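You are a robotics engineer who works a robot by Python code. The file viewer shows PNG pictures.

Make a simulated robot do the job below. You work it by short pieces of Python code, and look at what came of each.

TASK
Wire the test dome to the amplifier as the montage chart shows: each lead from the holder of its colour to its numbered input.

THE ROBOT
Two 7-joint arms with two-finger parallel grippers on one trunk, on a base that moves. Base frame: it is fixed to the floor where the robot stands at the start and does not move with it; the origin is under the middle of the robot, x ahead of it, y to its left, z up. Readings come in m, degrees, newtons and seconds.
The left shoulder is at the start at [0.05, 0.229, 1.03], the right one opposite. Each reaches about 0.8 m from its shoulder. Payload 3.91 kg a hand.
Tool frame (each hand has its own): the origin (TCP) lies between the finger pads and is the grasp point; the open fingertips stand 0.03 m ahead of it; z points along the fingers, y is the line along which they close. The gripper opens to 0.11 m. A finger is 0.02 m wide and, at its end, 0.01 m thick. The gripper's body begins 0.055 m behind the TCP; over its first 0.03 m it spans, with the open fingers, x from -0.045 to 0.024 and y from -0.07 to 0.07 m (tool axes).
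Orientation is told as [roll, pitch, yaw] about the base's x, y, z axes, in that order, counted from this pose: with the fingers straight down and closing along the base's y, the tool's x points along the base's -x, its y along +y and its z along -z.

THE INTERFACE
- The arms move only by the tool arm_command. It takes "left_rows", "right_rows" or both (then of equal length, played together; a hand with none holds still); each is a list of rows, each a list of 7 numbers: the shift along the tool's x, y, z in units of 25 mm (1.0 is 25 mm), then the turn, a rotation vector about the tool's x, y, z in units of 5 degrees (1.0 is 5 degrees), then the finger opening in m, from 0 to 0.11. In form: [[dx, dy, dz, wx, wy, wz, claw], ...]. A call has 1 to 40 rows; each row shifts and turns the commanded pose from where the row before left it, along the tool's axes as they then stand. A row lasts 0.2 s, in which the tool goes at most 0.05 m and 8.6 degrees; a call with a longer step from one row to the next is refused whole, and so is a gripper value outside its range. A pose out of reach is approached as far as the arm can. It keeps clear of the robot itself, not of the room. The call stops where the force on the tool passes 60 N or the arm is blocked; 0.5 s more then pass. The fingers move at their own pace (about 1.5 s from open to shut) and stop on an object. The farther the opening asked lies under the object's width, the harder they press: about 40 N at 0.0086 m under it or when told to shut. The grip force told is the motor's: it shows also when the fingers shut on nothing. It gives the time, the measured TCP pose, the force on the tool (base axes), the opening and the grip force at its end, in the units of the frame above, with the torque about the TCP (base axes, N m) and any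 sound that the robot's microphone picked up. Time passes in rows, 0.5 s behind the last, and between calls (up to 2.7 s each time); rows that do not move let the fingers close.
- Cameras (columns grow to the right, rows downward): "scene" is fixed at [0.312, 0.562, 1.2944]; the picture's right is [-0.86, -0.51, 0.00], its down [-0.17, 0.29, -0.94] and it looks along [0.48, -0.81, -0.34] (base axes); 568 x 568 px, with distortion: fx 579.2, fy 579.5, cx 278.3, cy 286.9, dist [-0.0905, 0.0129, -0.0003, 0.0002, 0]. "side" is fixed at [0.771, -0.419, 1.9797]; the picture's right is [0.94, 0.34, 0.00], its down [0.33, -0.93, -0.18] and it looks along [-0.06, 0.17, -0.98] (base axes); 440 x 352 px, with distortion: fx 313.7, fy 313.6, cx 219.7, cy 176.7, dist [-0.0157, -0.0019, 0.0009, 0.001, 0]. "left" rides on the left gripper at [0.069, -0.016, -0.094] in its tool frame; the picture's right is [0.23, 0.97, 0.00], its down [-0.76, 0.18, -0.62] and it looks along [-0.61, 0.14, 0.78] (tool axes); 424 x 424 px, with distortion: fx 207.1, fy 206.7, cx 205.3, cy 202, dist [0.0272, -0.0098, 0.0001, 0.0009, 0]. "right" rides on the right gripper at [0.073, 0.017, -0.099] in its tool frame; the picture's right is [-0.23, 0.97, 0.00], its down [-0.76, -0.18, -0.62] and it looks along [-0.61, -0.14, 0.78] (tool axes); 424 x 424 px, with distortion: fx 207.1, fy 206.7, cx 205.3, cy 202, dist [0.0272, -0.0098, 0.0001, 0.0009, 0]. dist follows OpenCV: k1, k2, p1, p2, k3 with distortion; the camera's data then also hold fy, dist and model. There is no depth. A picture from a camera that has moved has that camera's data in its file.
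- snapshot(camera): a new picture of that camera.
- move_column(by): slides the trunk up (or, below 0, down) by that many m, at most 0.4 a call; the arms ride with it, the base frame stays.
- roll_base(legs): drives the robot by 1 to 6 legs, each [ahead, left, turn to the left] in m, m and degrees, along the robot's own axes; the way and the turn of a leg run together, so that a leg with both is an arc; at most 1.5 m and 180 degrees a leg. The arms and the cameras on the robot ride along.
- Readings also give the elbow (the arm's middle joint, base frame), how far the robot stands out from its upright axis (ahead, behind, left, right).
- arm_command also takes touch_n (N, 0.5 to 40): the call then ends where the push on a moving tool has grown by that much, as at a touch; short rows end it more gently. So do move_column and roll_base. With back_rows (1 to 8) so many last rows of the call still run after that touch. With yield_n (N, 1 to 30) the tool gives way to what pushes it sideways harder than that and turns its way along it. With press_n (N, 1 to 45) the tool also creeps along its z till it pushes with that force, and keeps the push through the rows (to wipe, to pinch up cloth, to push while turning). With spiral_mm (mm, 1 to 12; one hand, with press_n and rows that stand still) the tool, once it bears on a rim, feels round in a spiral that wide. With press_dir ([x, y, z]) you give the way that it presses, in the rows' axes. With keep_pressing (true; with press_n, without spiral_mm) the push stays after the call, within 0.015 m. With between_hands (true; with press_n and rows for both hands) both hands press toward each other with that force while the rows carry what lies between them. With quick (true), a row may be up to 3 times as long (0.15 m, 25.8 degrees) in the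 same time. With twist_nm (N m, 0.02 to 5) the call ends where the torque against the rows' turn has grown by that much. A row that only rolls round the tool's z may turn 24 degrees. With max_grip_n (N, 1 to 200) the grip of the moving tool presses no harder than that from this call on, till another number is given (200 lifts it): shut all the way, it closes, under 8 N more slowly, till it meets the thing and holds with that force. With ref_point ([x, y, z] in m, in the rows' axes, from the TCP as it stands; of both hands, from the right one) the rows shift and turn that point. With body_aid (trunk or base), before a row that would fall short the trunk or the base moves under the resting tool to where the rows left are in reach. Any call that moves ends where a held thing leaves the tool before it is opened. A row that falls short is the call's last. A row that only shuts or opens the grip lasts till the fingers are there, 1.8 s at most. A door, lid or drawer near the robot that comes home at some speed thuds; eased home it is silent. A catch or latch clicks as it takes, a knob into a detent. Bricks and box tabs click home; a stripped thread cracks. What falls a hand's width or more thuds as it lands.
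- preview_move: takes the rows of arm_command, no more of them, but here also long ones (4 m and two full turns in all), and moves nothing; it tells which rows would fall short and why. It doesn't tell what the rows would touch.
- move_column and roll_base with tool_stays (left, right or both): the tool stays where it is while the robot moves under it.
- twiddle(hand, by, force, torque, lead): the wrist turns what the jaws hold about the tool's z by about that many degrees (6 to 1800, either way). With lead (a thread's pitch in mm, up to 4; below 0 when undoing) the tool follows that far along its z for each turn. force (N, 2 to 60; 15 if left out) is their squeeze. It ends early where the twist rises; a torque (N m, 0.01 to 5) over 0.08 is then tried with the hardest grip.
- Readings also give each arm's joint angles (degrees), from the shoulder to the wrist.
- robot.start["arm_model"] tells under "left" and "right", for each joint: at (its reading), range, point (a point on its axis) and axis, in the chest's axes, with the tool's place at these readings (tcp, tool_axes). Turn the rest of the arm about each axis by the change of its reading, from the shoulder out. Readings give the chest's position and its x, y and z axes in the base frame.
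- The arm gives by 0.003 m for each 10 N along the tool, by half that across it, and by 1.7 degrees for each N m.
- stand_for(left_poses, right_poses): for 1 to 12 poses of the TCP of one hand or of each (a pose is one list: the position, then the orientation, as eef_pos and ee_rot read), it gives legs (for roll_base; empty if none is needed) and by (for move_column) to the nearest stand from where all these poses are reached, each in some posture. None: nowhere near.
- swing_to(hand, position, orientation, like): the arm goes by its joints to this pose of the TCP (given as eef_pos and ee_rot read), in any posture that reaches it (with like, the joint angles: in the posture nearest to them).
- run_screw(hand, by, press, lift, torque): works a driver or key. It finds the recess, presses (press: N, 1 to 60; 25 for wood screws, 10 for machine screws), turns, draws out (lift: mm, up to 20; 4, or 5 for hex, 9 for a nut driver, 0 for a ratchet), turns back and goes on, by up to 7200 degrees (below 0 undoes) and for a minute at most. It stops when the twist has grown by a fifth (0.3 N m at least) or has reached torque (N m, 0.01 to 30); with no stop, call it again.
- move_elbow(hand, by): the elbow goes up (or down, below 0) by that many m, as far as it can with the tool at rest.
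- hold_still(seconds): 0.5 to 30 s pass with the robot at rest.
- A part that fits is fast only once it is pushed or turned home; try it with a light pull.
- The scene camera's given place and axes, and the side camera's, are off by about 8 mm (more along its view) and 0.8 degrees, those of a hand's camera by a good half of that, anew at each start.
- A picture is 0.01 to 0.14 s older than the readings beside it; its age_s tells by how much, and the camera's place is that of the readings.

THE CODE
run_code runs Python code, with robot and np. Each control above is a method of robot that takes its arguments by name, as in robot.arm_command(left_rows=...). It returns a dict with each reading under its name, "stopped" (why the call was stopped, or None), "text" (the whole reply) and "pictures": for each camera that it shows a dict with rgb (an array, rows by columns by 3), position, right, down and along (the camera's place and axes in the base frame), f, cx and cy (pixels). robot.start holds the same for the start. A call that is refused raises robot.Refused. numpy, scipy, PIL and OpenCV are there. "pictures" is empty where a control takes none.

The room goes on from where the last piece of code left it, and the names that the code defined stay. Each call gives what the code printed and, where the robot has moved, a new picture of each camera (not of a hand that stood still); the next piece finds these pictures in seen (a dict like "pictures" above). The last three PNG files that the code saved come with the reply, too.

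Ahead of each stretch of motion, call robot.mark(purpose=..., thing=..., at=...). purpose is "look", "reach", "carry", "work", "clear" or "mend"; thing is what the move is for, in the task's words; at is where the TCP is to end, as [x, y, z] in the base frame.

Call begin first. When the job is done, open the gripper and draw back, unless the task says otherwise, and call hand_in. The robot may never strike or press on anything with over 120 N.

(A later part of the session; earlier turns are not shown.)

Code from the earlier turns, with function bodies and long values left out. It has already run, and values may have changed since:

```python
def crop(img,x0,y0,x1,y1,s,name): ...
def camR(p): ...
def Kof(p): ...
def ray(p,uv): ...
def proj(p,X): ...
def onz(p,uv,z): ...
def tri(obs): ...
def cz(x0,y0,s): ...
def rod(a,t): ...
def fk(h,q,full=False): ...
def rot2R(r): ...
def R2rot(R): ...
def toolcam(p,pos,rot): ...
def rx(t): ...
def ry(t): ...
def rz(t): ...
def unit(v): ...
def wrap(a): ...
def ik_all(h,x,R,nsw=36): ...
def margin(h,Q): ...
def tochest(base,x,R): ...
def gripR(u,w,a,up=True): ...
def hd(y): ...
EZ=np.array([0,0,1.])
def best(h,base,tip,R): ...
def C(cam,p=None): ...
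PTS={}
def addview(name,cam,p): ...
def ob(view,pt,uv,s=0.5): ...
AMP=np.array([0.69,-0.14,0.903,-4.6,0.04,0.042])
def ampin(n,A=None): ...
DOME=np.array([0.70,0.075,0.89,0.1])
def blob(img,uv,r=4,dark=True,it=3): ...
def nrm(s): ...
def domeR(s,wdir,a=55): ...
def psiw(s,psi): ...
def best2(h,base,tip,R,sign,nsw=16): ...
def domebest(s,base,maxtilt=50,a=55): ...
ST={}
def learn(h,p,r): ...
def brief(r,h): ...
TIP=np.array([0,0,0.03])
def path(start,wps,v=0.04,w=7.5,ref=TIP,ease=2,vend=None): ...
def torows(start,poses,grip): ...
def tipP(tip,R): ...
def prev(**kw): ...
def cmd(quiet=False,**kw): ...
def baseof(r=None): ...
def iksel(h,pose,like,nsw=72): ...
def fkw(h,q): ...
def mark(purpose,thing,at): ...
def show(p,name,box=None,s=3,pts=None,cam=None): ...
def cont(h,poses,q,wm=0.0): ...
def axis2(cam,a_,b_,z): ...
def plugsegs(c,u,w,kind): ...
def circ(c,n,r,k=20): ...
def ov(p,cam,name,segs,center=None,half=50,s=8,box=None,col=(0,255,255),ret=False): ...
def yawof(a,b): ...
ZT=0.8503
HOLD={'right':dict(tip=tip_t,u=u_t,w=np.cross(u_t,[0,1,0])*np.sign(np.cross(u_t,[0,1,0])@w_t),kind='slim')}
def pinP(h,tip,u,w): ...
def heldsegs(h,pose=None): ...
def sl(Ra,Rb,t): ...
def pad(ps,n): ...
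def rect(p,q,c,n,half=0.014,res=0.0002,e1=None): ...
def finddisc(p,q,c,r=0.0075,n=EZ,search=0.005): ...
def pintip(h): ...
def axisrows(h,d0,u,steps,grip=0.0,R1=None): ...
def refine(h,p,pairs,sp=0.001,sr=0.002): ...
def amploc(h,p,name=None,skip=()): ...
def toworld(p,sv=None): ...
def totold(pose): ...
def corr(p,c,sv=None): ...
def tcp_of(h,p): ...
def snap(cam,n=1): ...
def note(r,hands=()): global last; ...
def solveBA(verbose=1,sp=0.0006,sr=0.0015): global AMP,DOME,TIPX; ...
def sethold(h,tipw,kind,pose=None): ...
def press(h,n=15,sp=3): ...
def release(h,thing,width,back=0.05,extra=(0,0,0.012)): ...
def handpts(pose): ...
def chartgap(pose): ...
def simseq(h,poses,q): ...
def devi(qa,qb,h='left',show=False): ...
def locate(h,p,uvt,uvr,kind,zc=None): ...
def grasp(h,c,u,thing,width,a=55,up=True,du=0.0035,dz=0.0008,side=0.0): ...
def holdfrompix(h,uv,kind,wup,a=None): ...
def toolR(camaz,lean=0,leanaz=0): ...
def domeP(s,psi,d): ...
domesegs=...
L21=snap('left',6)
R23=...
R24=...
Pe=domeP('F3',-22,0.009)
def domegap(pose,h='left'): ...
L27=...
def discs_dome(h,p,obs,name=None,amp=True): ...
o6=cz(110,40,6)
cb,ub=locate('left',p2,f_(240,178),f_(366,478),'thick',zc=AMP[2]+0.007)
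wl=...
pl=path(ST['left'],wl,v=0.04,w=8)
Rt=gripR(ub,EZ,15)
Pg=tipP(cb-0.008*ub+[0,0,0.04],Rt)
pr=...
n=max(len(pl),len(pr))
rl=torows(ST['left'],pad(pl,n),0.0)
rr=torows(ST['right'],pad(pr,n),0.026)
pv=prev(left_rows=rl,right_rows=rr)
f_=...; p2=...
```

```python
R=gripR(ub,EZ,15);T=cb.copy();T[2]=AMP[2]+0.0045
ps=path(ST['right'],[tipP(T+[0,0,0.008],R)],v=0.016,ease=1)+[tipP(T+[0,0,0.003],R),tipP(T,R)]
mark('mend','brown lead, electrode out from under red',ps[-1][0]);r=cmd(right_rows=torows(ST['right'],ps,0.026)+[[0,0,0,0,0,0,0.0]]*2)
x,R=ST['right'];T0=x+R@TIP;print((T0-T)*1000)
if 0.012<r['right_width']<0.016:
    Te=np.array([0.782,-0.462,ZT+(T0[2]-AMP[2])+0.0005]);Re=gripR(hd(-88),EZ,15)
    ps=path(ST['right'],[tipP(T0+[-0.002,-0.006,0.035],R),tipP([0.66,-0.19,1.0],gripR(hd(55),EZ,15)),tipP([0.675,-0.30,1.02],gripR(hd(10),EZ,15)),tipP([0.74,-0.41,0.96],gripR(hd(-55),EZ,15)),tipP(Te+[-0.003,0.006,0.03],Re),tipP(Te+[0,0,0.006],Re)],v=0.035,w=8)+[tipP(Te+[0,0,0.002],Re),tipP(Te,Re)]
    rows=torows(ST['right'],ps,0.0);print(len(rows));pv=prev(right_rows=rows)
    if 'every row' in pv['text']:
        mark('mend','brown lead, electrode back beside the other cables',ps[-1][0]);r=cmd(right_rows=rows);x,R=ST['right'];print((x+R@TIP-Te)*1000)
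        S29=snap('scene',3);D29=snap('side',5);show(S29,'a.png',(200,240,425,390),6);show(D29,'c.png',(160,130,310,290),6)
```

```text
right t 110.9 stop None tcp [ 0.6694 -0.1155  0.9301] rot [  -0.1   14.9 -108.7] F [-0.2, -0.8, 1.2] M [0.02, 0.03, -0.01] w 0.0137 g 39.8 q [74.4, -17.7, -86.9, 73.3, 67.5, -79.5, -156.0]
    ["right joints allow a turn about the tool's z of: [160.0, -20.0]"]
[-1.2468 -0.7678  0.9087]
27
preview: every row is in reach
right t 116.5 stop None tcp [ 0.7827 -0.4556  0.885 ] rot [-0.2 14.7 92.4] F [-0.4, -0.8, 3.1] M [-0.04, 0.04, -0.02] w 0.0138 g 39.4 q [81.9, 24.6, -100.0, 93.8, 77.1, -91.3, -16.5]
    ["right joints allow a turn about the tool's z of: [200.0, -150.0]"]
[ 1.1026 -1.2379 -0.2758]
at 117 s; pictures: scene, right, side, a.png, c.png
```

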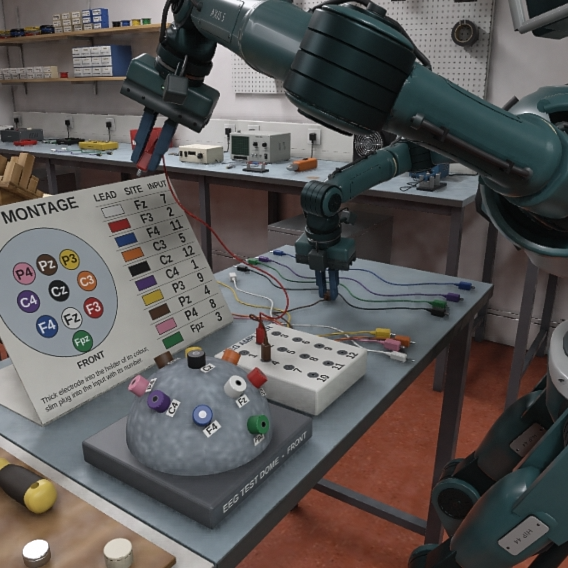

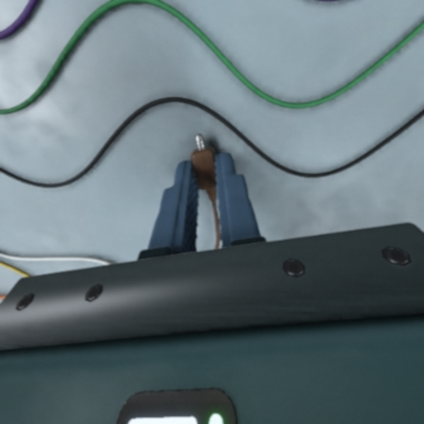

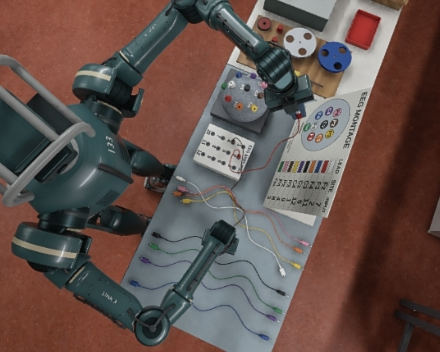

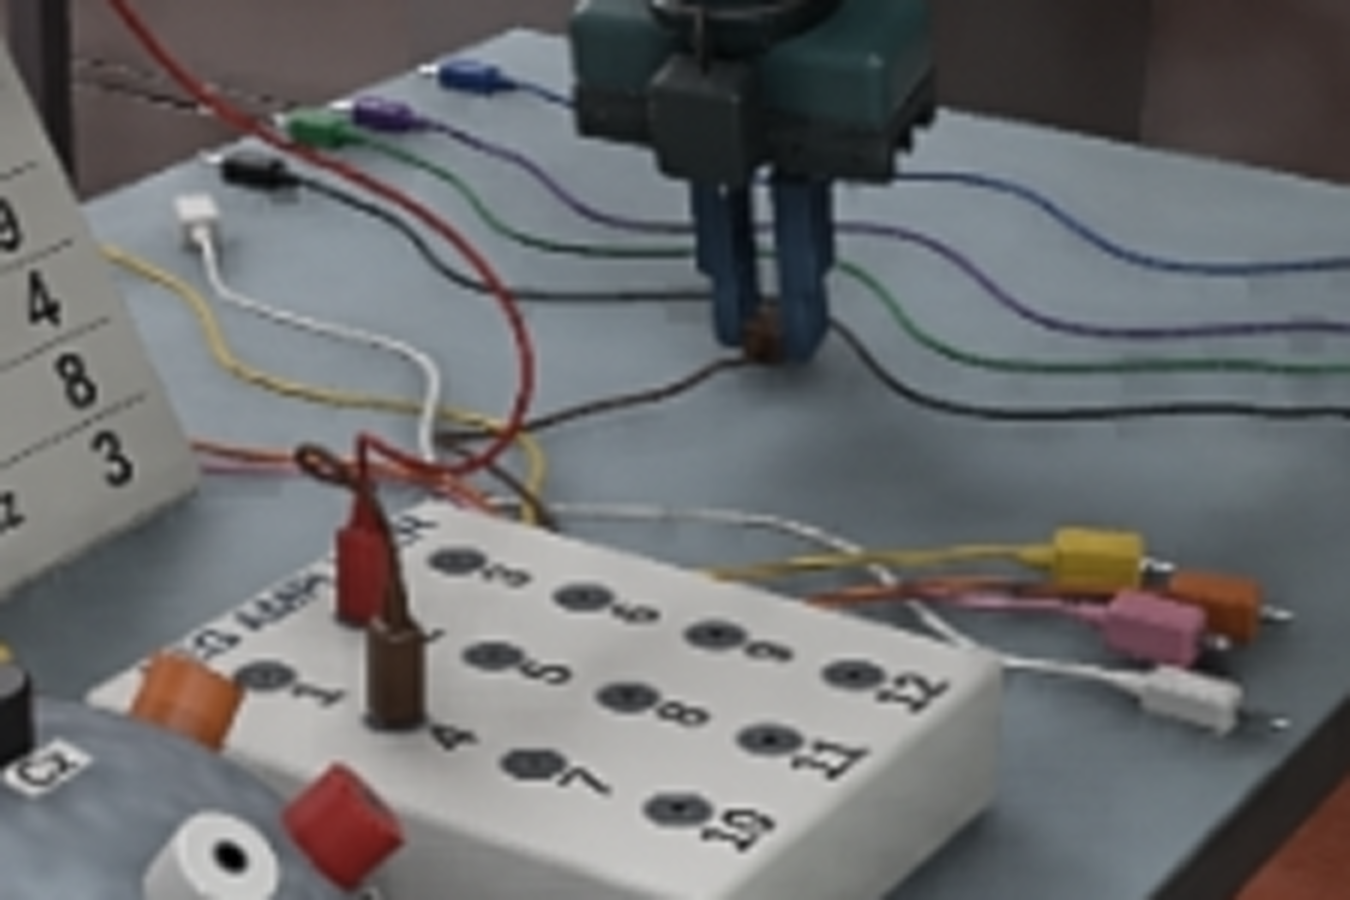

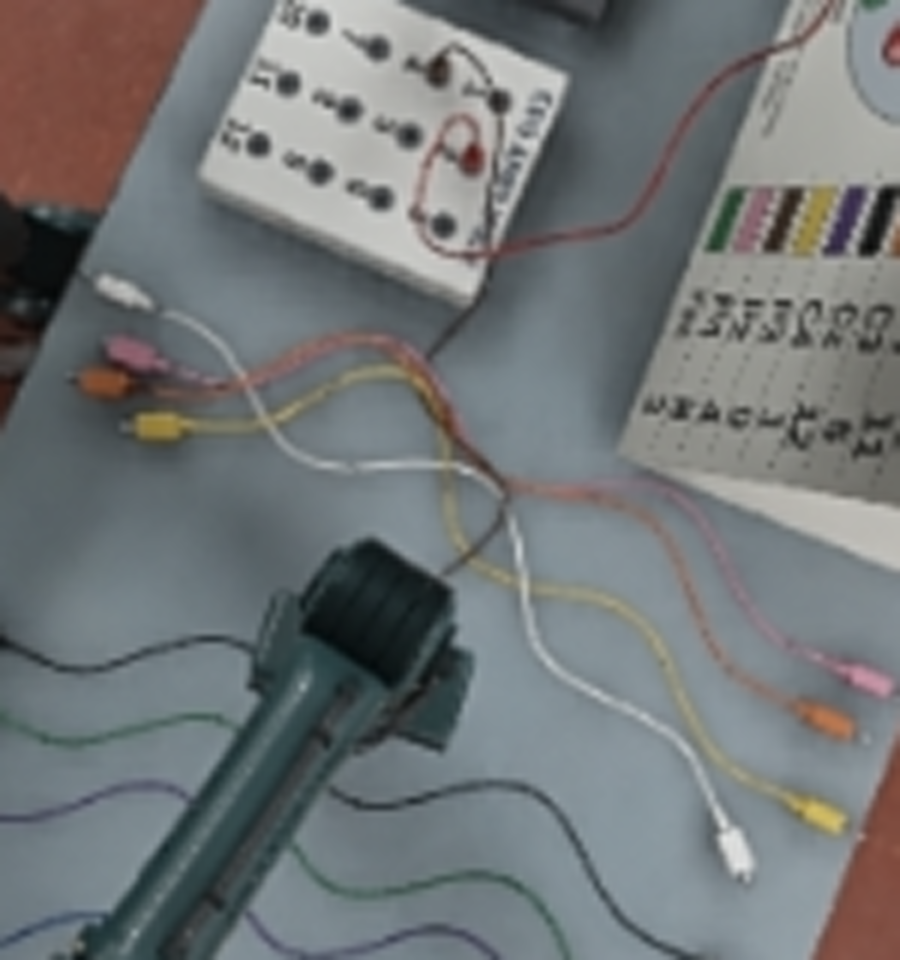

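```python
ST['left']=tcp_of('left',snap('left'))
x,R=ST['right'];T0=x+R@TIP
pr=[ST['right']]+path(ST['right'],[tipP(T0+[0,0.003,0.04],R),tipP([0.775,-0.40,0.97],gripR(hd(-45),EZ,25)),tipP([0.775,-0.31,0.975],gripR(hd(0),EZ,35))],v=0.03,w=7,ease=1)
Pe=domeP('F3',-22,0.008)
pl=path(ST['left'],[tipP([0.76,-0.03,1.10],toolR(75,18,10)),tipP([0.645,-0.015,1.035],toolR(35,16,10)),domeP('F3',-22,0.033),Pe],v=0.035,w=8)
n=max(len(pl),len(pr));pr=[ST['right']]*(n-len(pr))+pr;rl=torows(ST['left'],pad(pl,n),0.0);rr=torows(ST['right'],pr,0.028);print(len(pl),len(pr))
pv=prev(left_rows=rl,right_rows=rr)
if 'every row' in pv['text']:
    mark('carry','red lead, electrode to holder F3',Pe[0]);r=cmd(left_rows=rl,right_rows=rr)
    L30=snap('left',4);R30=snap('right',8);S30=snap('scene',4)
    fL=ov(L30,'left','a.png',domesegs(),box=(130,60,300,200),s=7);ov(S30,'scene','b.png',heldsegs('left'),box=(220,300,390,410),s=7);show(R30,'c.png',(100,0,320,260),5)
```

```text
17 17
preview: every row is in reach
left t 120.4 stop None tcp [0.6205 0.0118 0.9983] rot [ -16.2   10.5 -156.1] F [0.8, 0.1, 0.5] M [0.0, 0.02, -0.02] w 0.0138 g 40.5 q [108.0, 79.7, -110.5, 134.7, 75.9, -98.5, -105.6]
    ["left joints allow a turn about the tool's z of: [60.0, -270.0]", "right joints allow a turn about the tool's z of: [270.0, -110.0]"]
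right t 120.4 stop None tcp [ 0.7584 -0.3074  1.0007] rot [   0.4   35.3 -179.8] F [-0.3, -0.2, -0.3] M [0.0, -0.02, 0.02] w 0.0276 g 0.0 q [99.0, 7.5, -103.4, 108.4, 60.8, -86.5, -70.5]
    ["left joints allow a turn about the tool's z of: [60.0, -270.0]", "right joints allow a turn about the tool's z of: [270.0, -110.0]"]
a.png box (130, 60, 300, 200) s 7
b.png box (220, 300, 390, 410) s 7
at 120 s; pictures: scene, right, left, side, a.png, b.png, c.png
```

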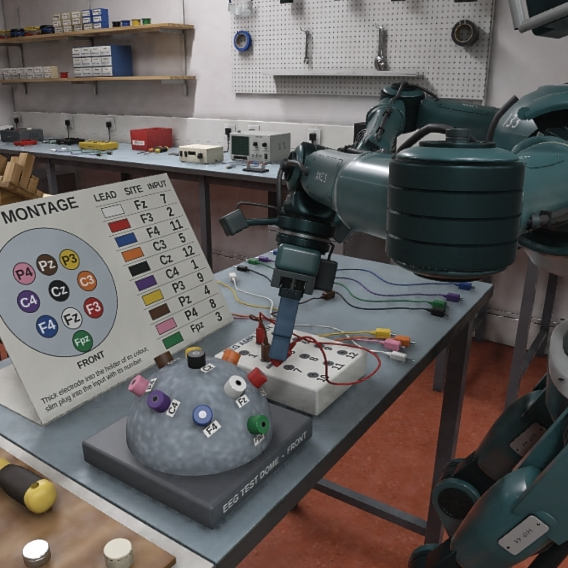

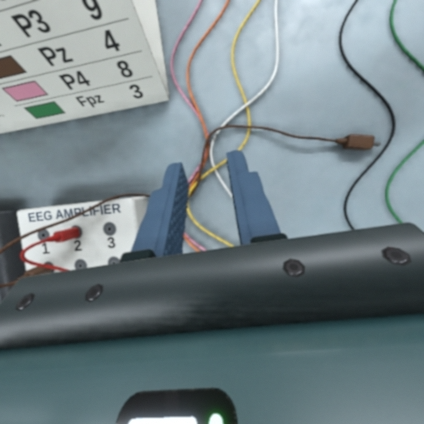

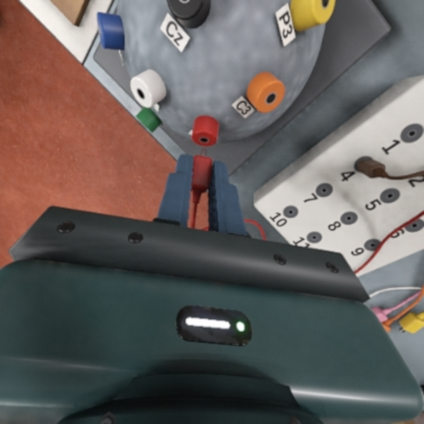

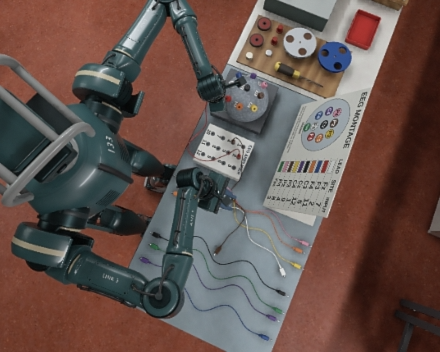

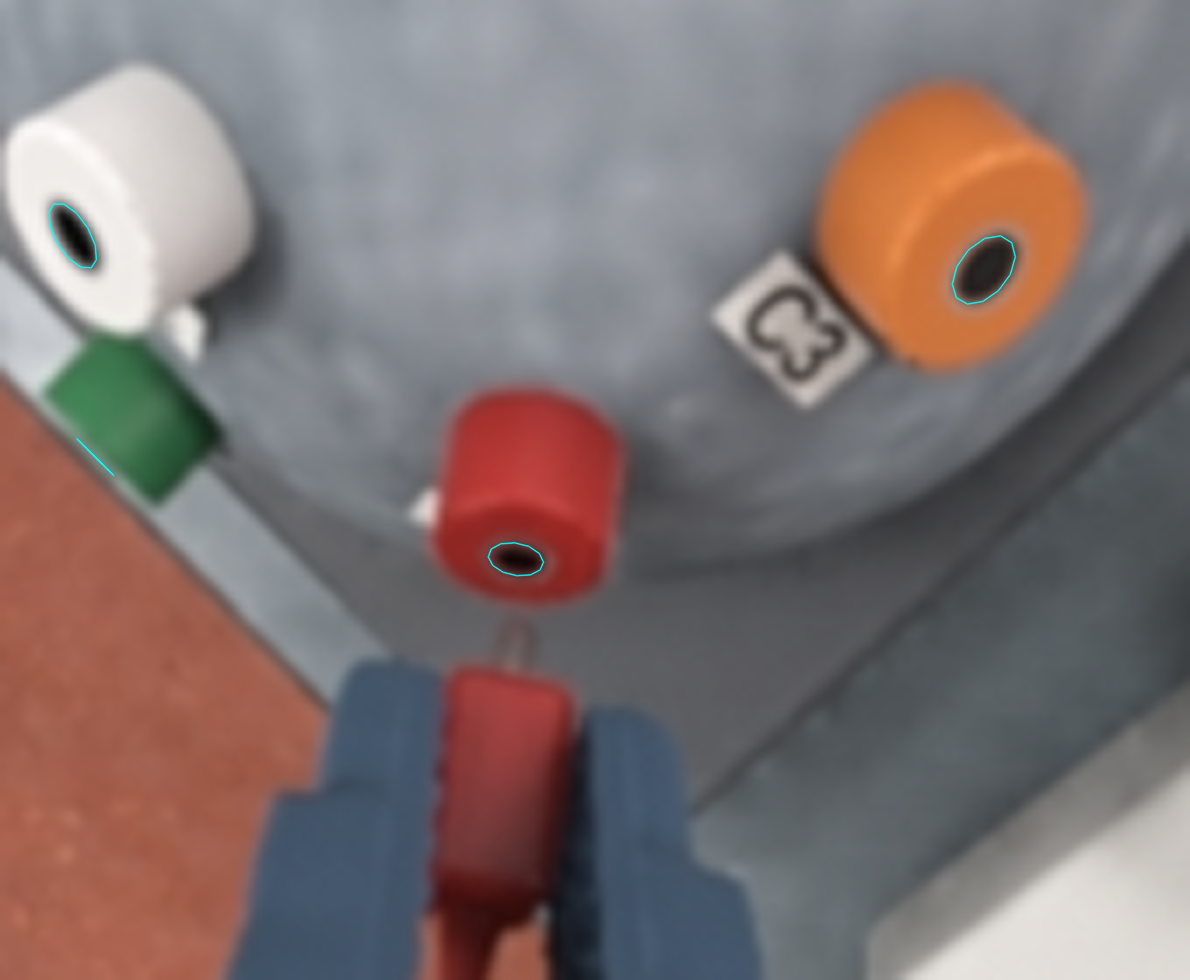

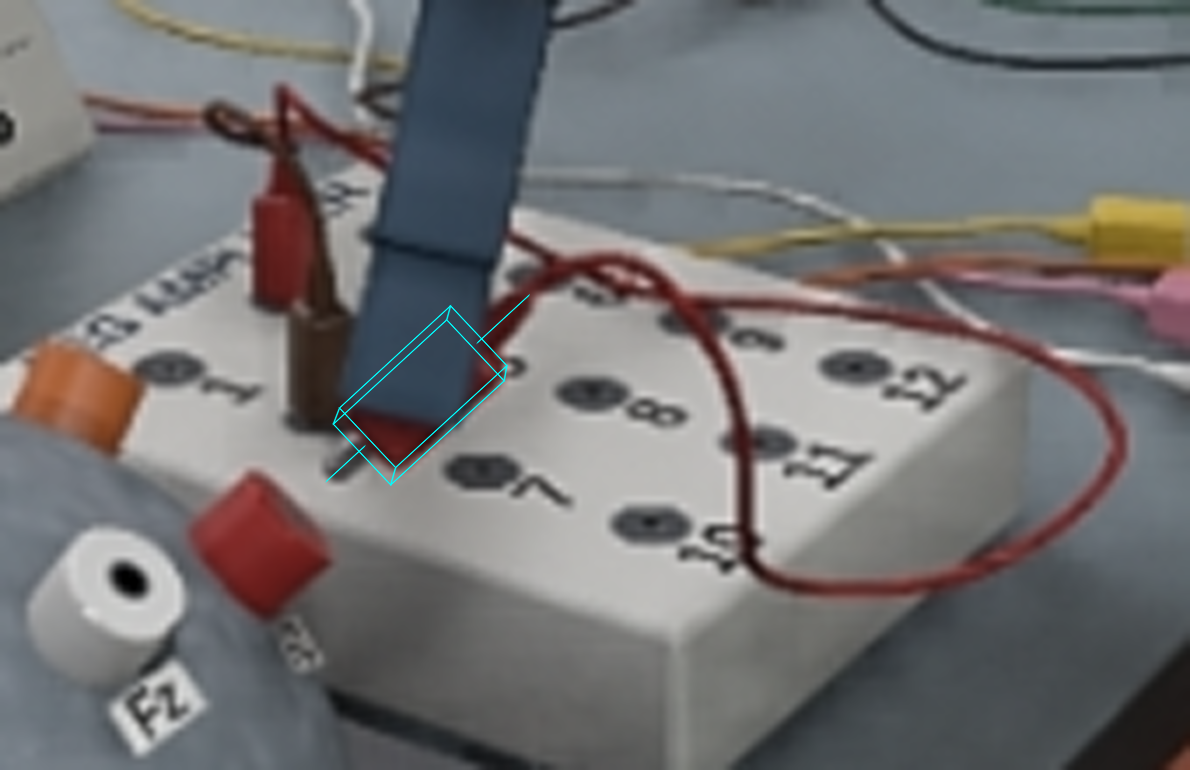

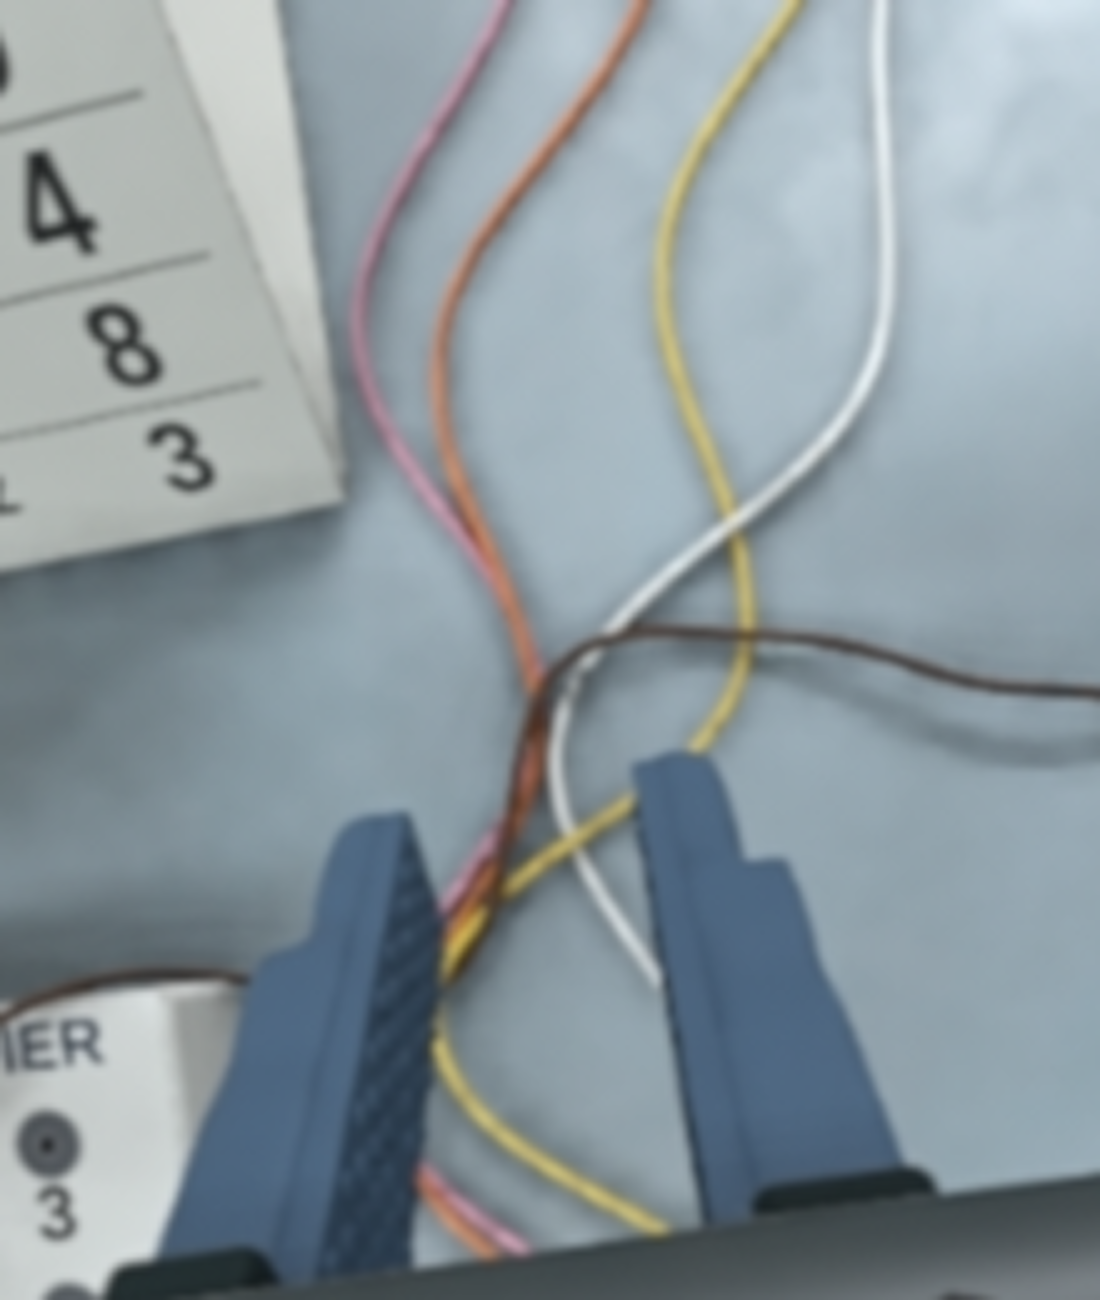

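```python
p2=discs_dome('left',L30,{'F3':fL(517,558),'C3':fL(984,270),'Fz':fL(74,236)},'L30')
def rel(h,hole,n,X=None):
    x,R=ST[h];w=R@HOLD[h]['w'];w=unit(w-(w@n)*n);s=np.cross(w,-n);d=((pintip(h) if X is None else X)-hole)*1000
    return 'side %.1f up(w) %.1f height %.1f, tilt %.1f'%(d@s,d@w,d@n,np.degrees(np.arccos(np.clip(-(R@HOLD[h]['u'])@n,-1,1))))
print(rel('left',PTS['F3'],nrm('F3')))
fs=cz(220,300,7)
X,e=tri([(C('left',p2),fL(519,622)),(C('scene'),fs(334,471))]);print(e,rel('left',PTS['F3'],nrm('F3'),X))
ov(S30,'scene','b.png',heldsegs('left')+circ(PTS['F3'],nrm('F3'),0.0105),box=(245,340,300,395),s=16);show(S30,'a.png',(245,340,300,395),16)
```

```text
discs [5, 8, 10, 11] corr [-0.1  0.  -0.2] [-0.03 -0.06  0.05] rms 0.09
side -1.0 up(w) 0.1 height 7.7, tilt 0.1
[0.0006, 0.0006] side -1.3 up(w) 0.6 height 9.2, tilt 0.1
b.png box (245, 340, 300, 395) s 16
at 120 s; pictures: b.png, a.png
```

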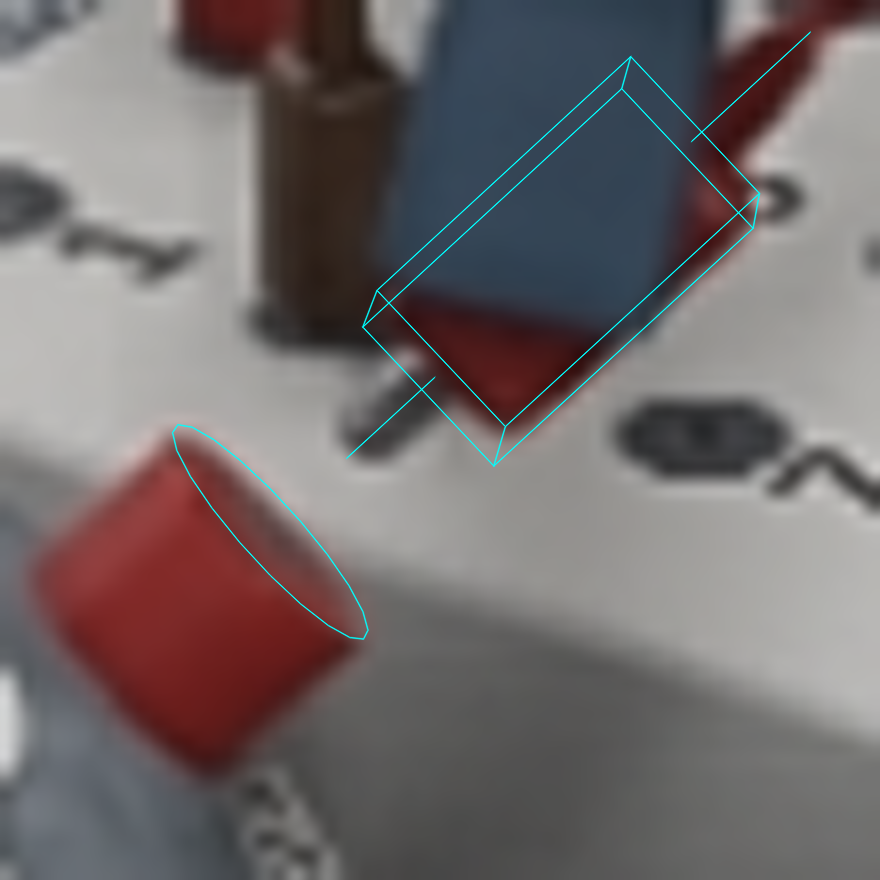

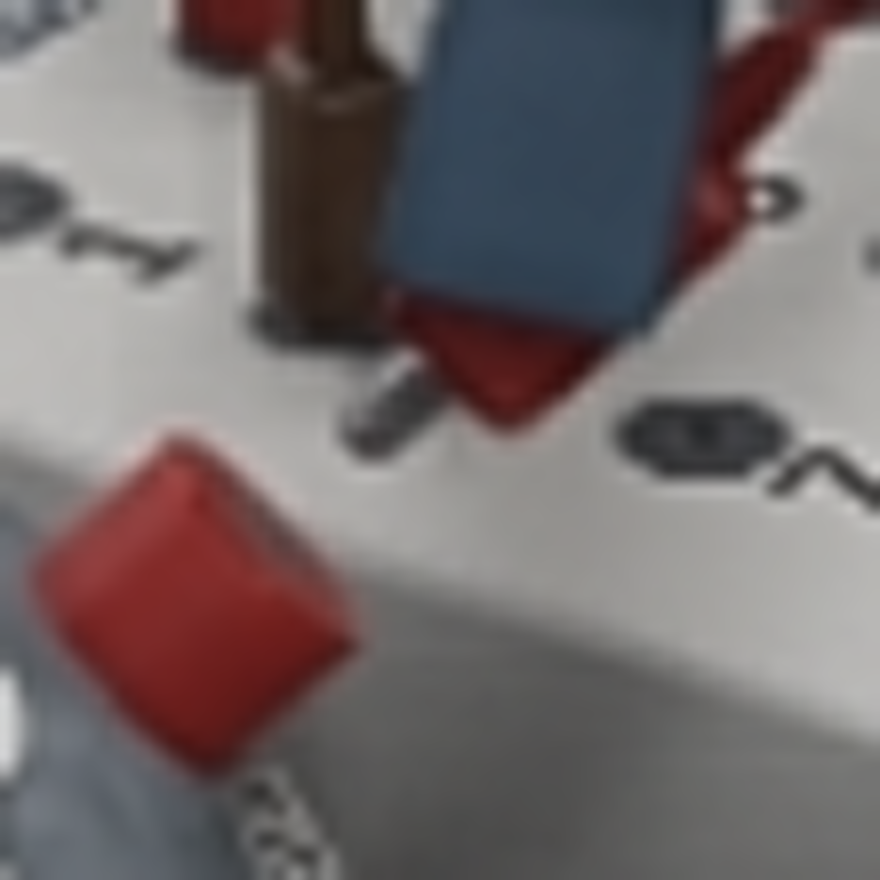

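```python
mark('work','red lead, electrode into holder F3',ST['left'][0]-0.018*nrm('F3'))
r=press('left',14)
L31=snap('left',3);S31=snap('scene',4)
print(rel('left',PTS['F3'],nrm('F3')))
ov(L31,'left','a.png',domesegs(),box=(130,60,300,200),s=6);ov(S31,'scene','b.png',domesegs(),box=(180,320,320,440),s=8)
```

```text
left t 125.1 stop stopped in row 2 (left hand): it sank and bears again, or is held from two sides; the commanded pose is now the measured one tcp [0.6306 0.0214 0.9862] rot [ -17.2    8.7 -156.3] F [-3.2, -1.4, 2.0] M [0.03, 0.06, 0.03] w 0.0138 g 40.3 q [105.8, 78.2, -110.9, 130.5, 75.4, -97.3, -108.1]
    ["left joints allow a turn about the tool's z of: [60.0, -280.0]", 'the left tool went since the first touch: [0.0041, 0.0025, -0.0036]', 'heard: snap', 'stopped in row 2 (left hand): it sank and bears again, or is held from two sides; the commanded pose is now the measured one']
side -0.0 up(w) -1.0 height -10.4, tilt 1.8
a.png box (130, 60, 300, 200) s 6
b.png box (180, 320, 320, 440) s 8
at 125 s; pictures: scene, left, side, a.png, b.png
```

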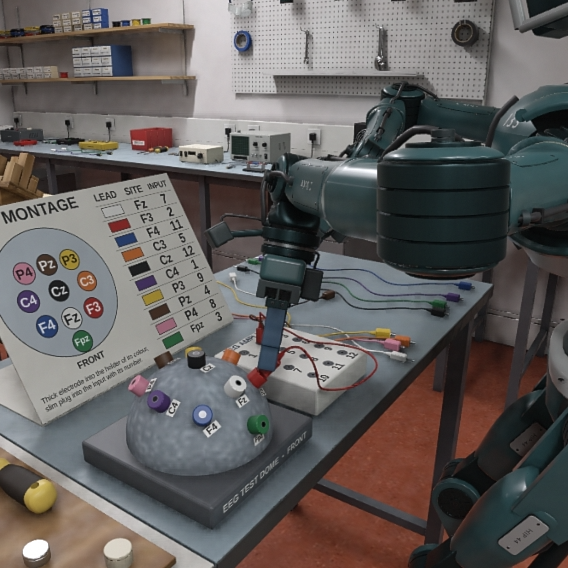

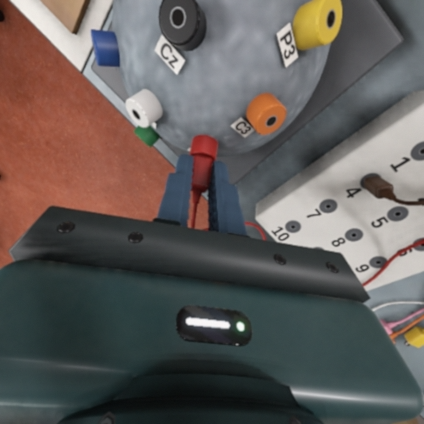

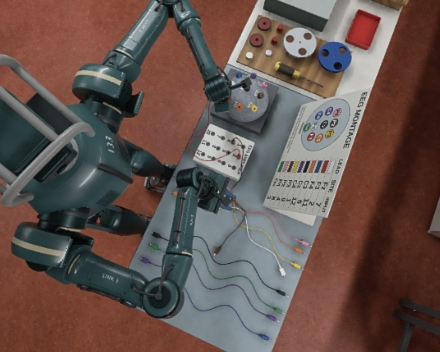

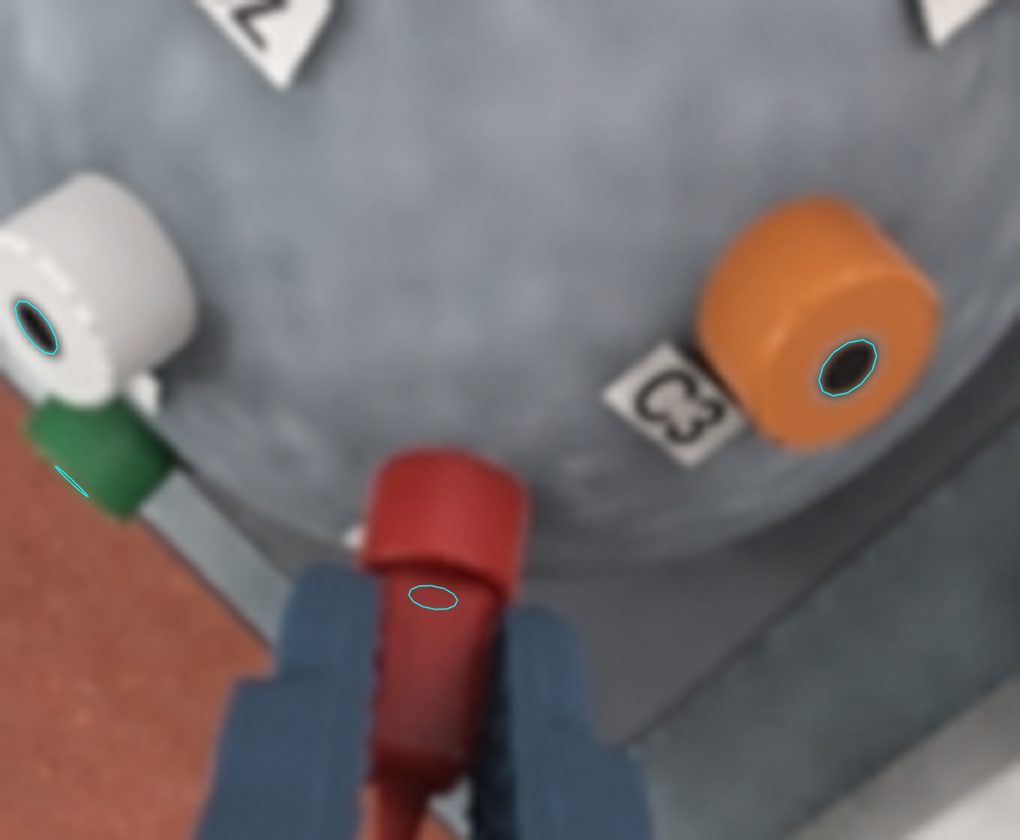

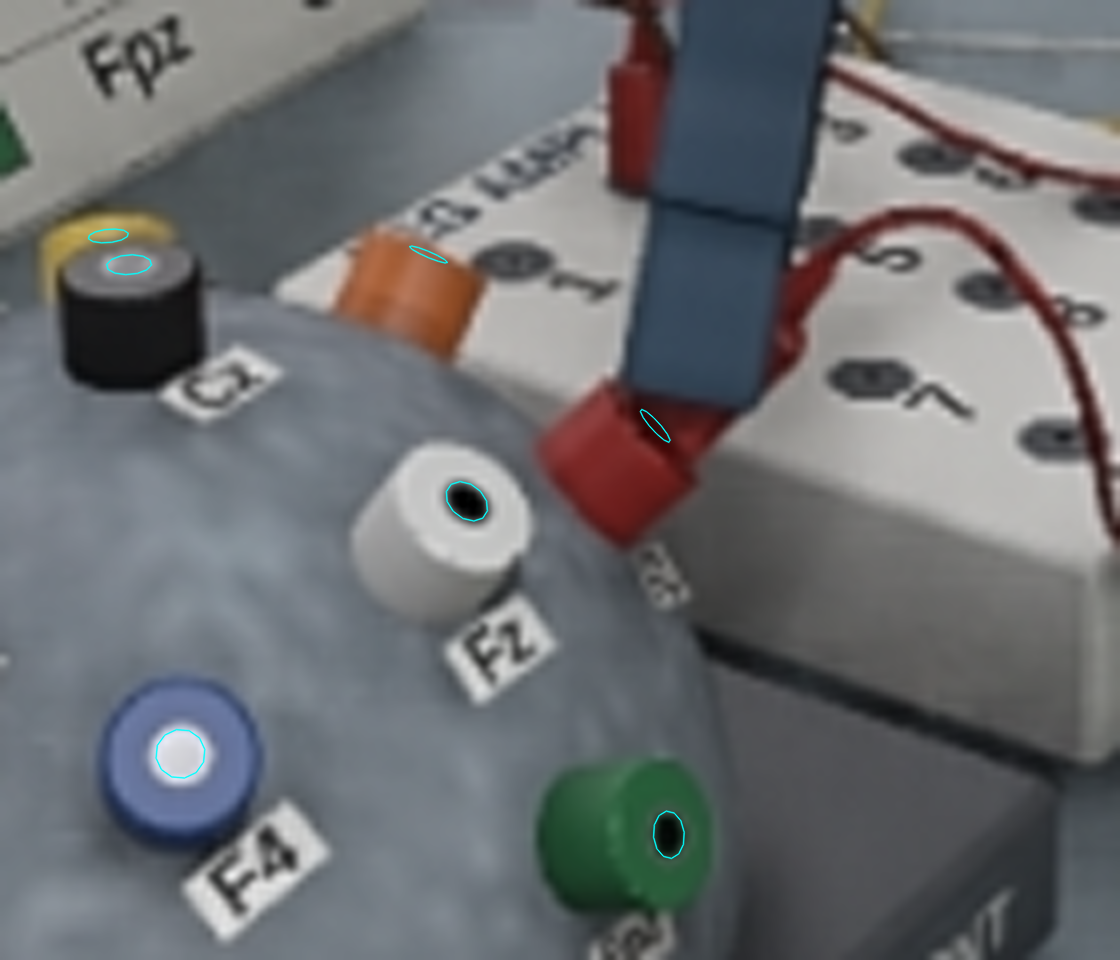

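```python
def dual(pl,pr,gl,gr,purpose,thing,at,force=False):
    n=max(len(pl),len(pr))
    ex=lambda g:(list(g)+[g[-1]]*(n-len(g))) if np.ndim(g) else g
    kw=dict(left_rows=torows(ST['left'],pad(pl,n),ex(gl)),right_rows=torows(ST['right'],pad(pr,n),ex(gr)))
    gap=min(np.linalg.norm(handpts(a)[:,None]-handpts(b)[None],axis=2).min() for a,b in zip(pad(pl,n),pad(pr,n)))
    print('rows',len(pl),len(pr),'hand gap',round(gap,3),'chart',round(min(chartgap(p) for p in pl+pr),3));pv=prev(**kw)
    if 'every row' in pv['text'] or force:
        mark(purpose,thing,at);return cmd(**kw)
def single(h,ps,g,purpose,thing,force=False,**kw2):
    kw={h+'_rows':torows(ST[h],ps,g)};print('rows',len(ps),'chart',round(min(chartgap(p) for p in ps),3));pv=prev(**kw)
    if 'every row' in pv['text'] or force:
        mark(purpose,thing,ps[-1][0]);return cmd(**kw,**kw2)
def away(h,wps,back=0.045,v=0.04):
    x,R=ST[h];return [(x,R)]+path((x,R),[(x-R[:,2]*back*0.5,R),(x-R[:,2]*back,R)]+wps,v=v,w=8,ease=2)
PARKL=tipP([0.68,0.05,1.14],toolR(150,8,0))
pl=away('left',[tipP([0.64,0.03,1.09],toolR(70,12,10)),PARKL])
cO=PTS['oraF'].copy();Rp=gripR(hd(-4),EZ,55)
Pg=tipP(cO+[-0.010,0,0.032],Rp)
pr=path(ST['right'],[tipP([0.92,-0.365,0.95],Rp),Pg],v=0.03)
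pr=[ST['right']]*4+pr
r=dual(pl,pr,0.028,0.025,'reach','orange lead, slim plug',Pg[0])
R32=snap('right',4);S32=snap('scene',3);L32=snap('left',4)
f_=ov(R32,'right','a.png',plugsegs(cO,hd(-4),EZ,'slim'),box=(150,120,270,240),s=8);show(S32,'b.png',(180,290,420,440),5);show(L32,'c.png',(0,0,300,240),4)
```

```text
rows 21 16 hand gap 0.172 chart 0.041
preview: every row is in reach
left t 130.0 stop None tcp [0.6771 0.0511 1.1678] rot [  3.9  -6.9 -30.1] F [0.7, 1.3, -0.2] M [0.03, 0.01, -0.01] w 0.0285 g 0.1 q [122.4, 78.0, -94.1, 107.7, 102.0, -106.9, -3.1]
    ["left joints allow a turn about the tool's z of: [170.0, -170.0]", "right joints allow a turn about the tool's z of: [310.0, -100.0]"]
right t 130.0 stop None tcp [ 1.0163 -0.3676  0.9047] rot [  0.1  54.7 175.8] F [-0.7, 0.4, -0.5] M [-0.02, 0.0, 0.0] w 0.0248 g 0.1 q [83.7, 3.3, -116.7, 56.7, 36.0, -53.0, -82.1]
    ["left joints allow a turn about the tool's z of: [170.0, -170.0]", "right joints allow a turn about the tool's z of: [310.0, -100.0]"]
a.png box (150, 120, 270, 240) s 8
at 130 s; pictures: scene, right, left, side, a.png, b.png, c.png
```

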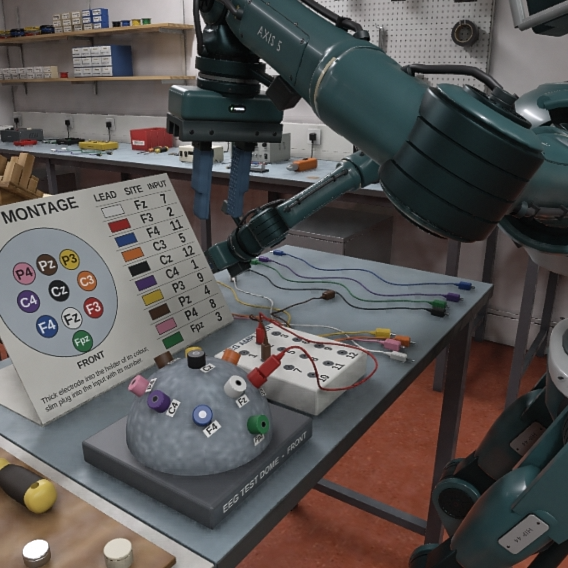

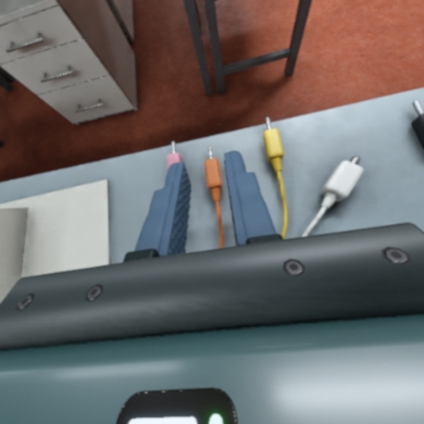

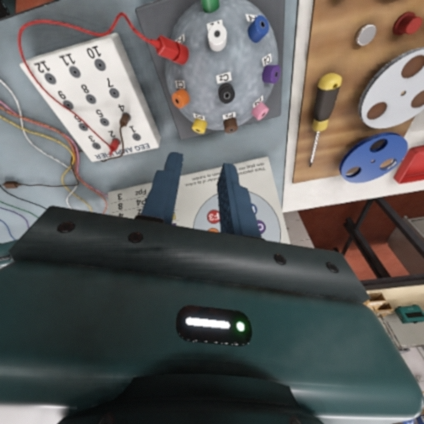

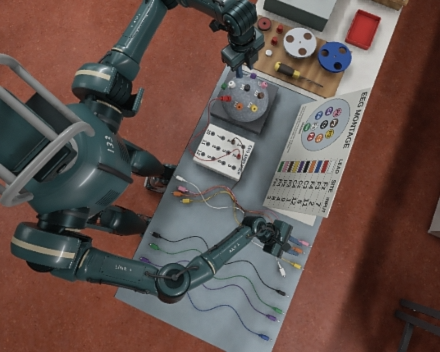

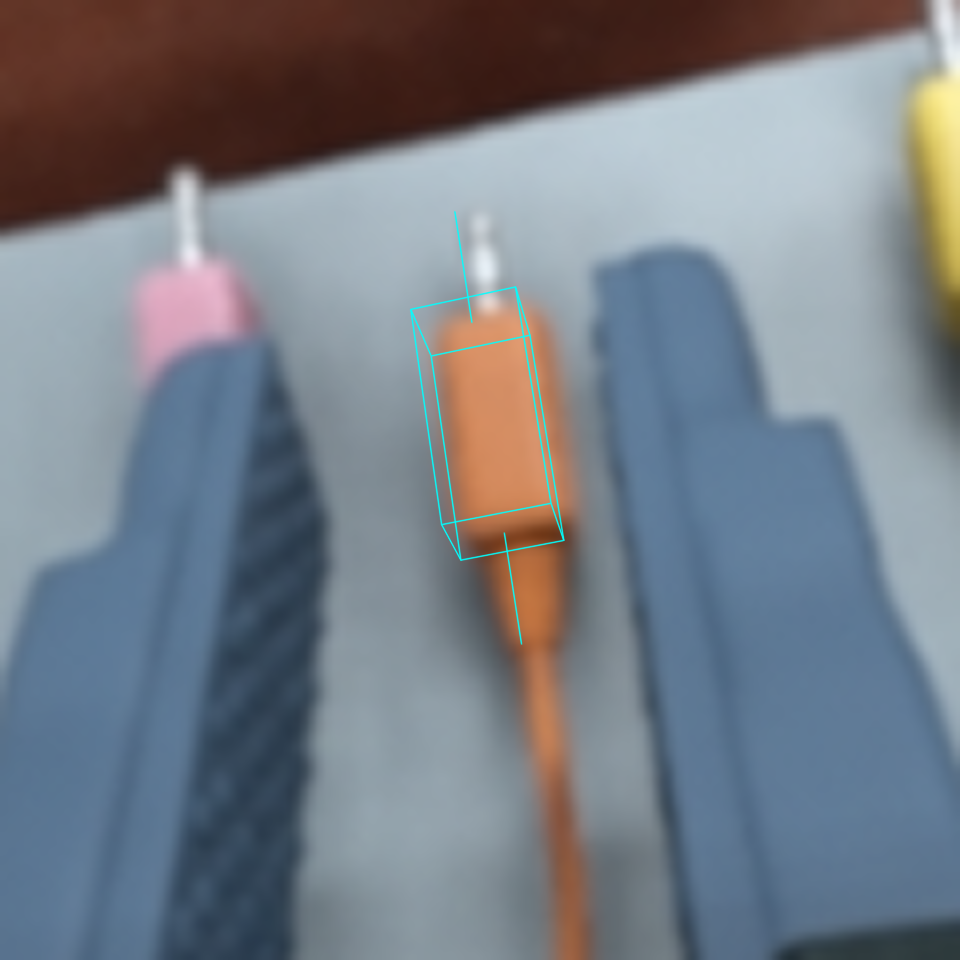

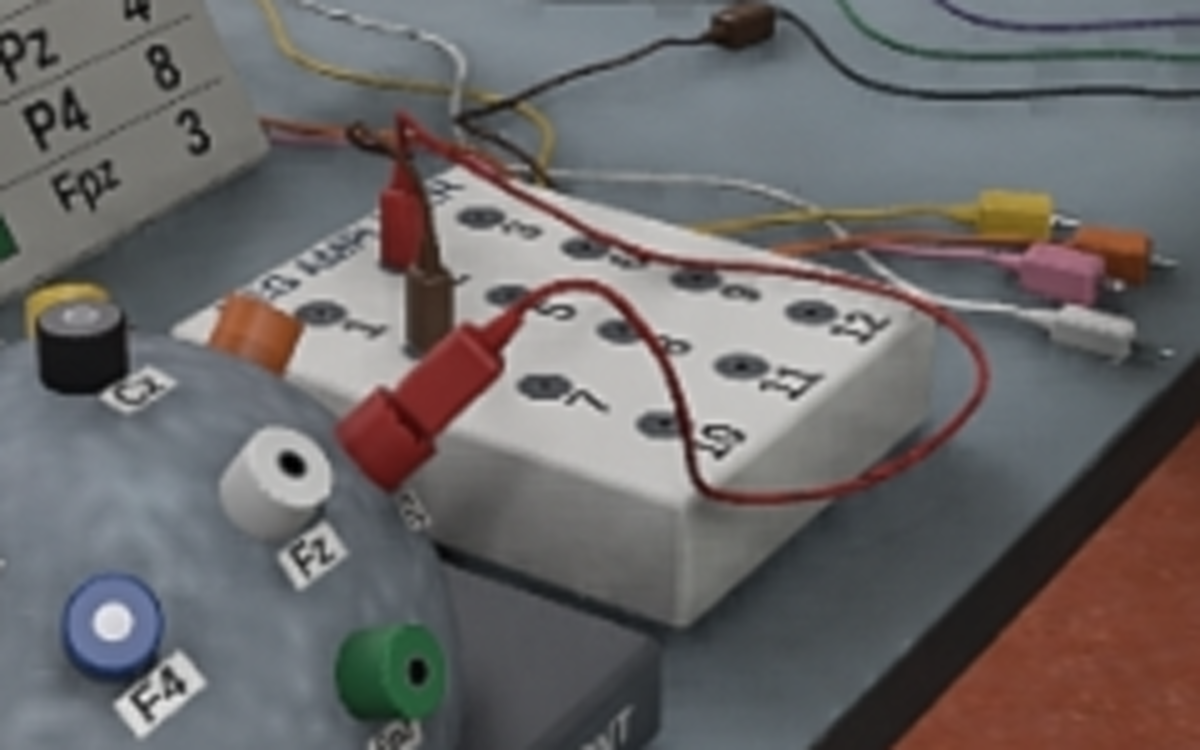

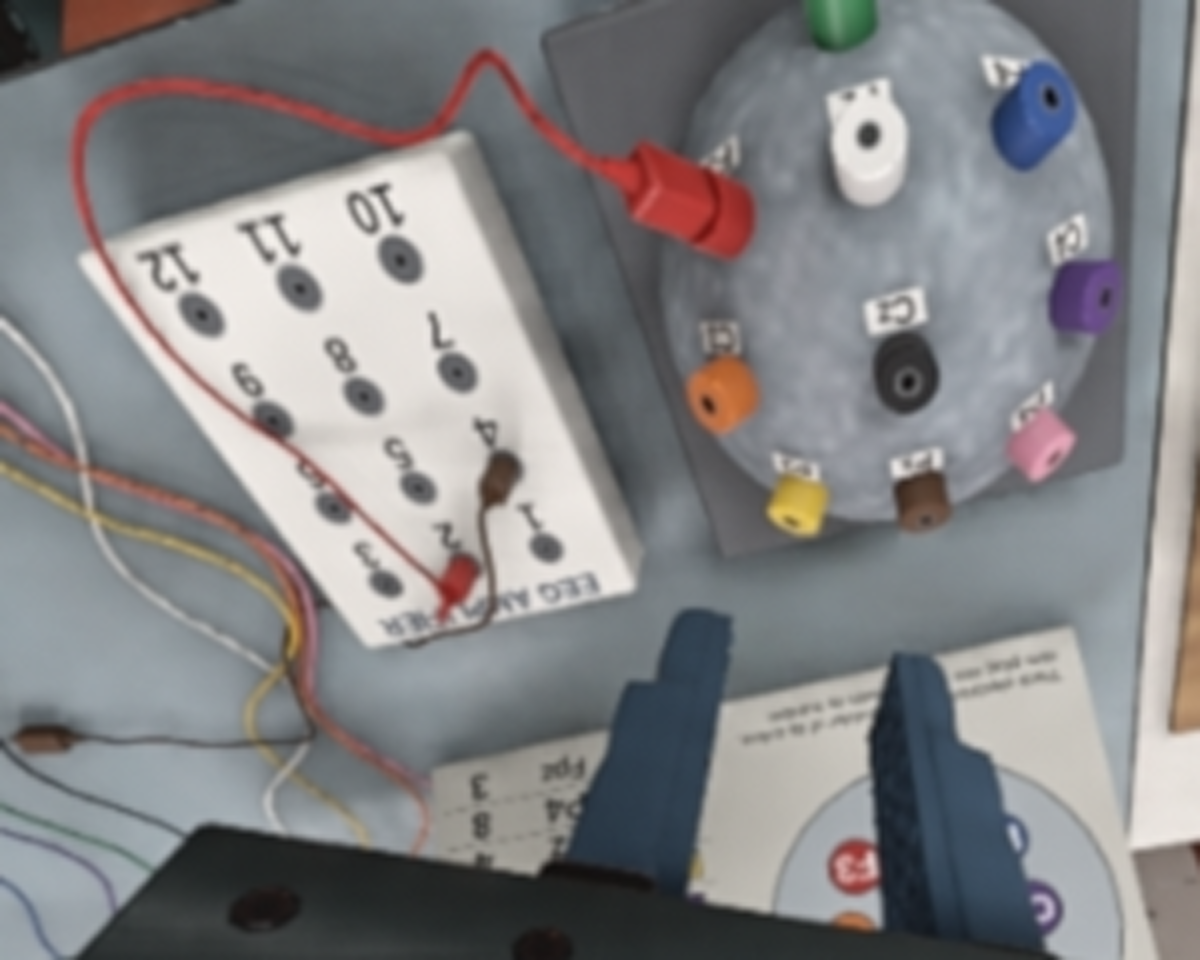

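```python
c,u=locate('right',R32,f_(480,214),f_(537,646),'slim')
r=grasp('right',c,u,'orange lead, slim plug',0.023,du=0.003,dz=0.001)
R33=snap('right',3);f_=ov(R33,'right','a.png',[],box=(160,125,250,225),s=10)
```

```text
centre [ 1.0507 -0.3716  0.8558] yaw -5.4 length 49.2 of 49.5
right t 132.2 stop None tcp [ 1.0292 -0.3702  0.8789] rot [ -0.4  55.1 174.6] F [-0.3, 0.1, 0.0] M [0.01, 0.03, 0.03] w 0.0105 g 40.0 q [79.2, 0.2, -117.0, 47.4, 34.8, -48.8, -82.6]
    ["right joints allow a turn about the tool's z of: [310.0, -100.0]"]
tip-T [ 0.  -0.4  2.3]
a.png box (160, 125, 250, 225) s 10
at 132 s; pictures: scene, right, side, a.png
```

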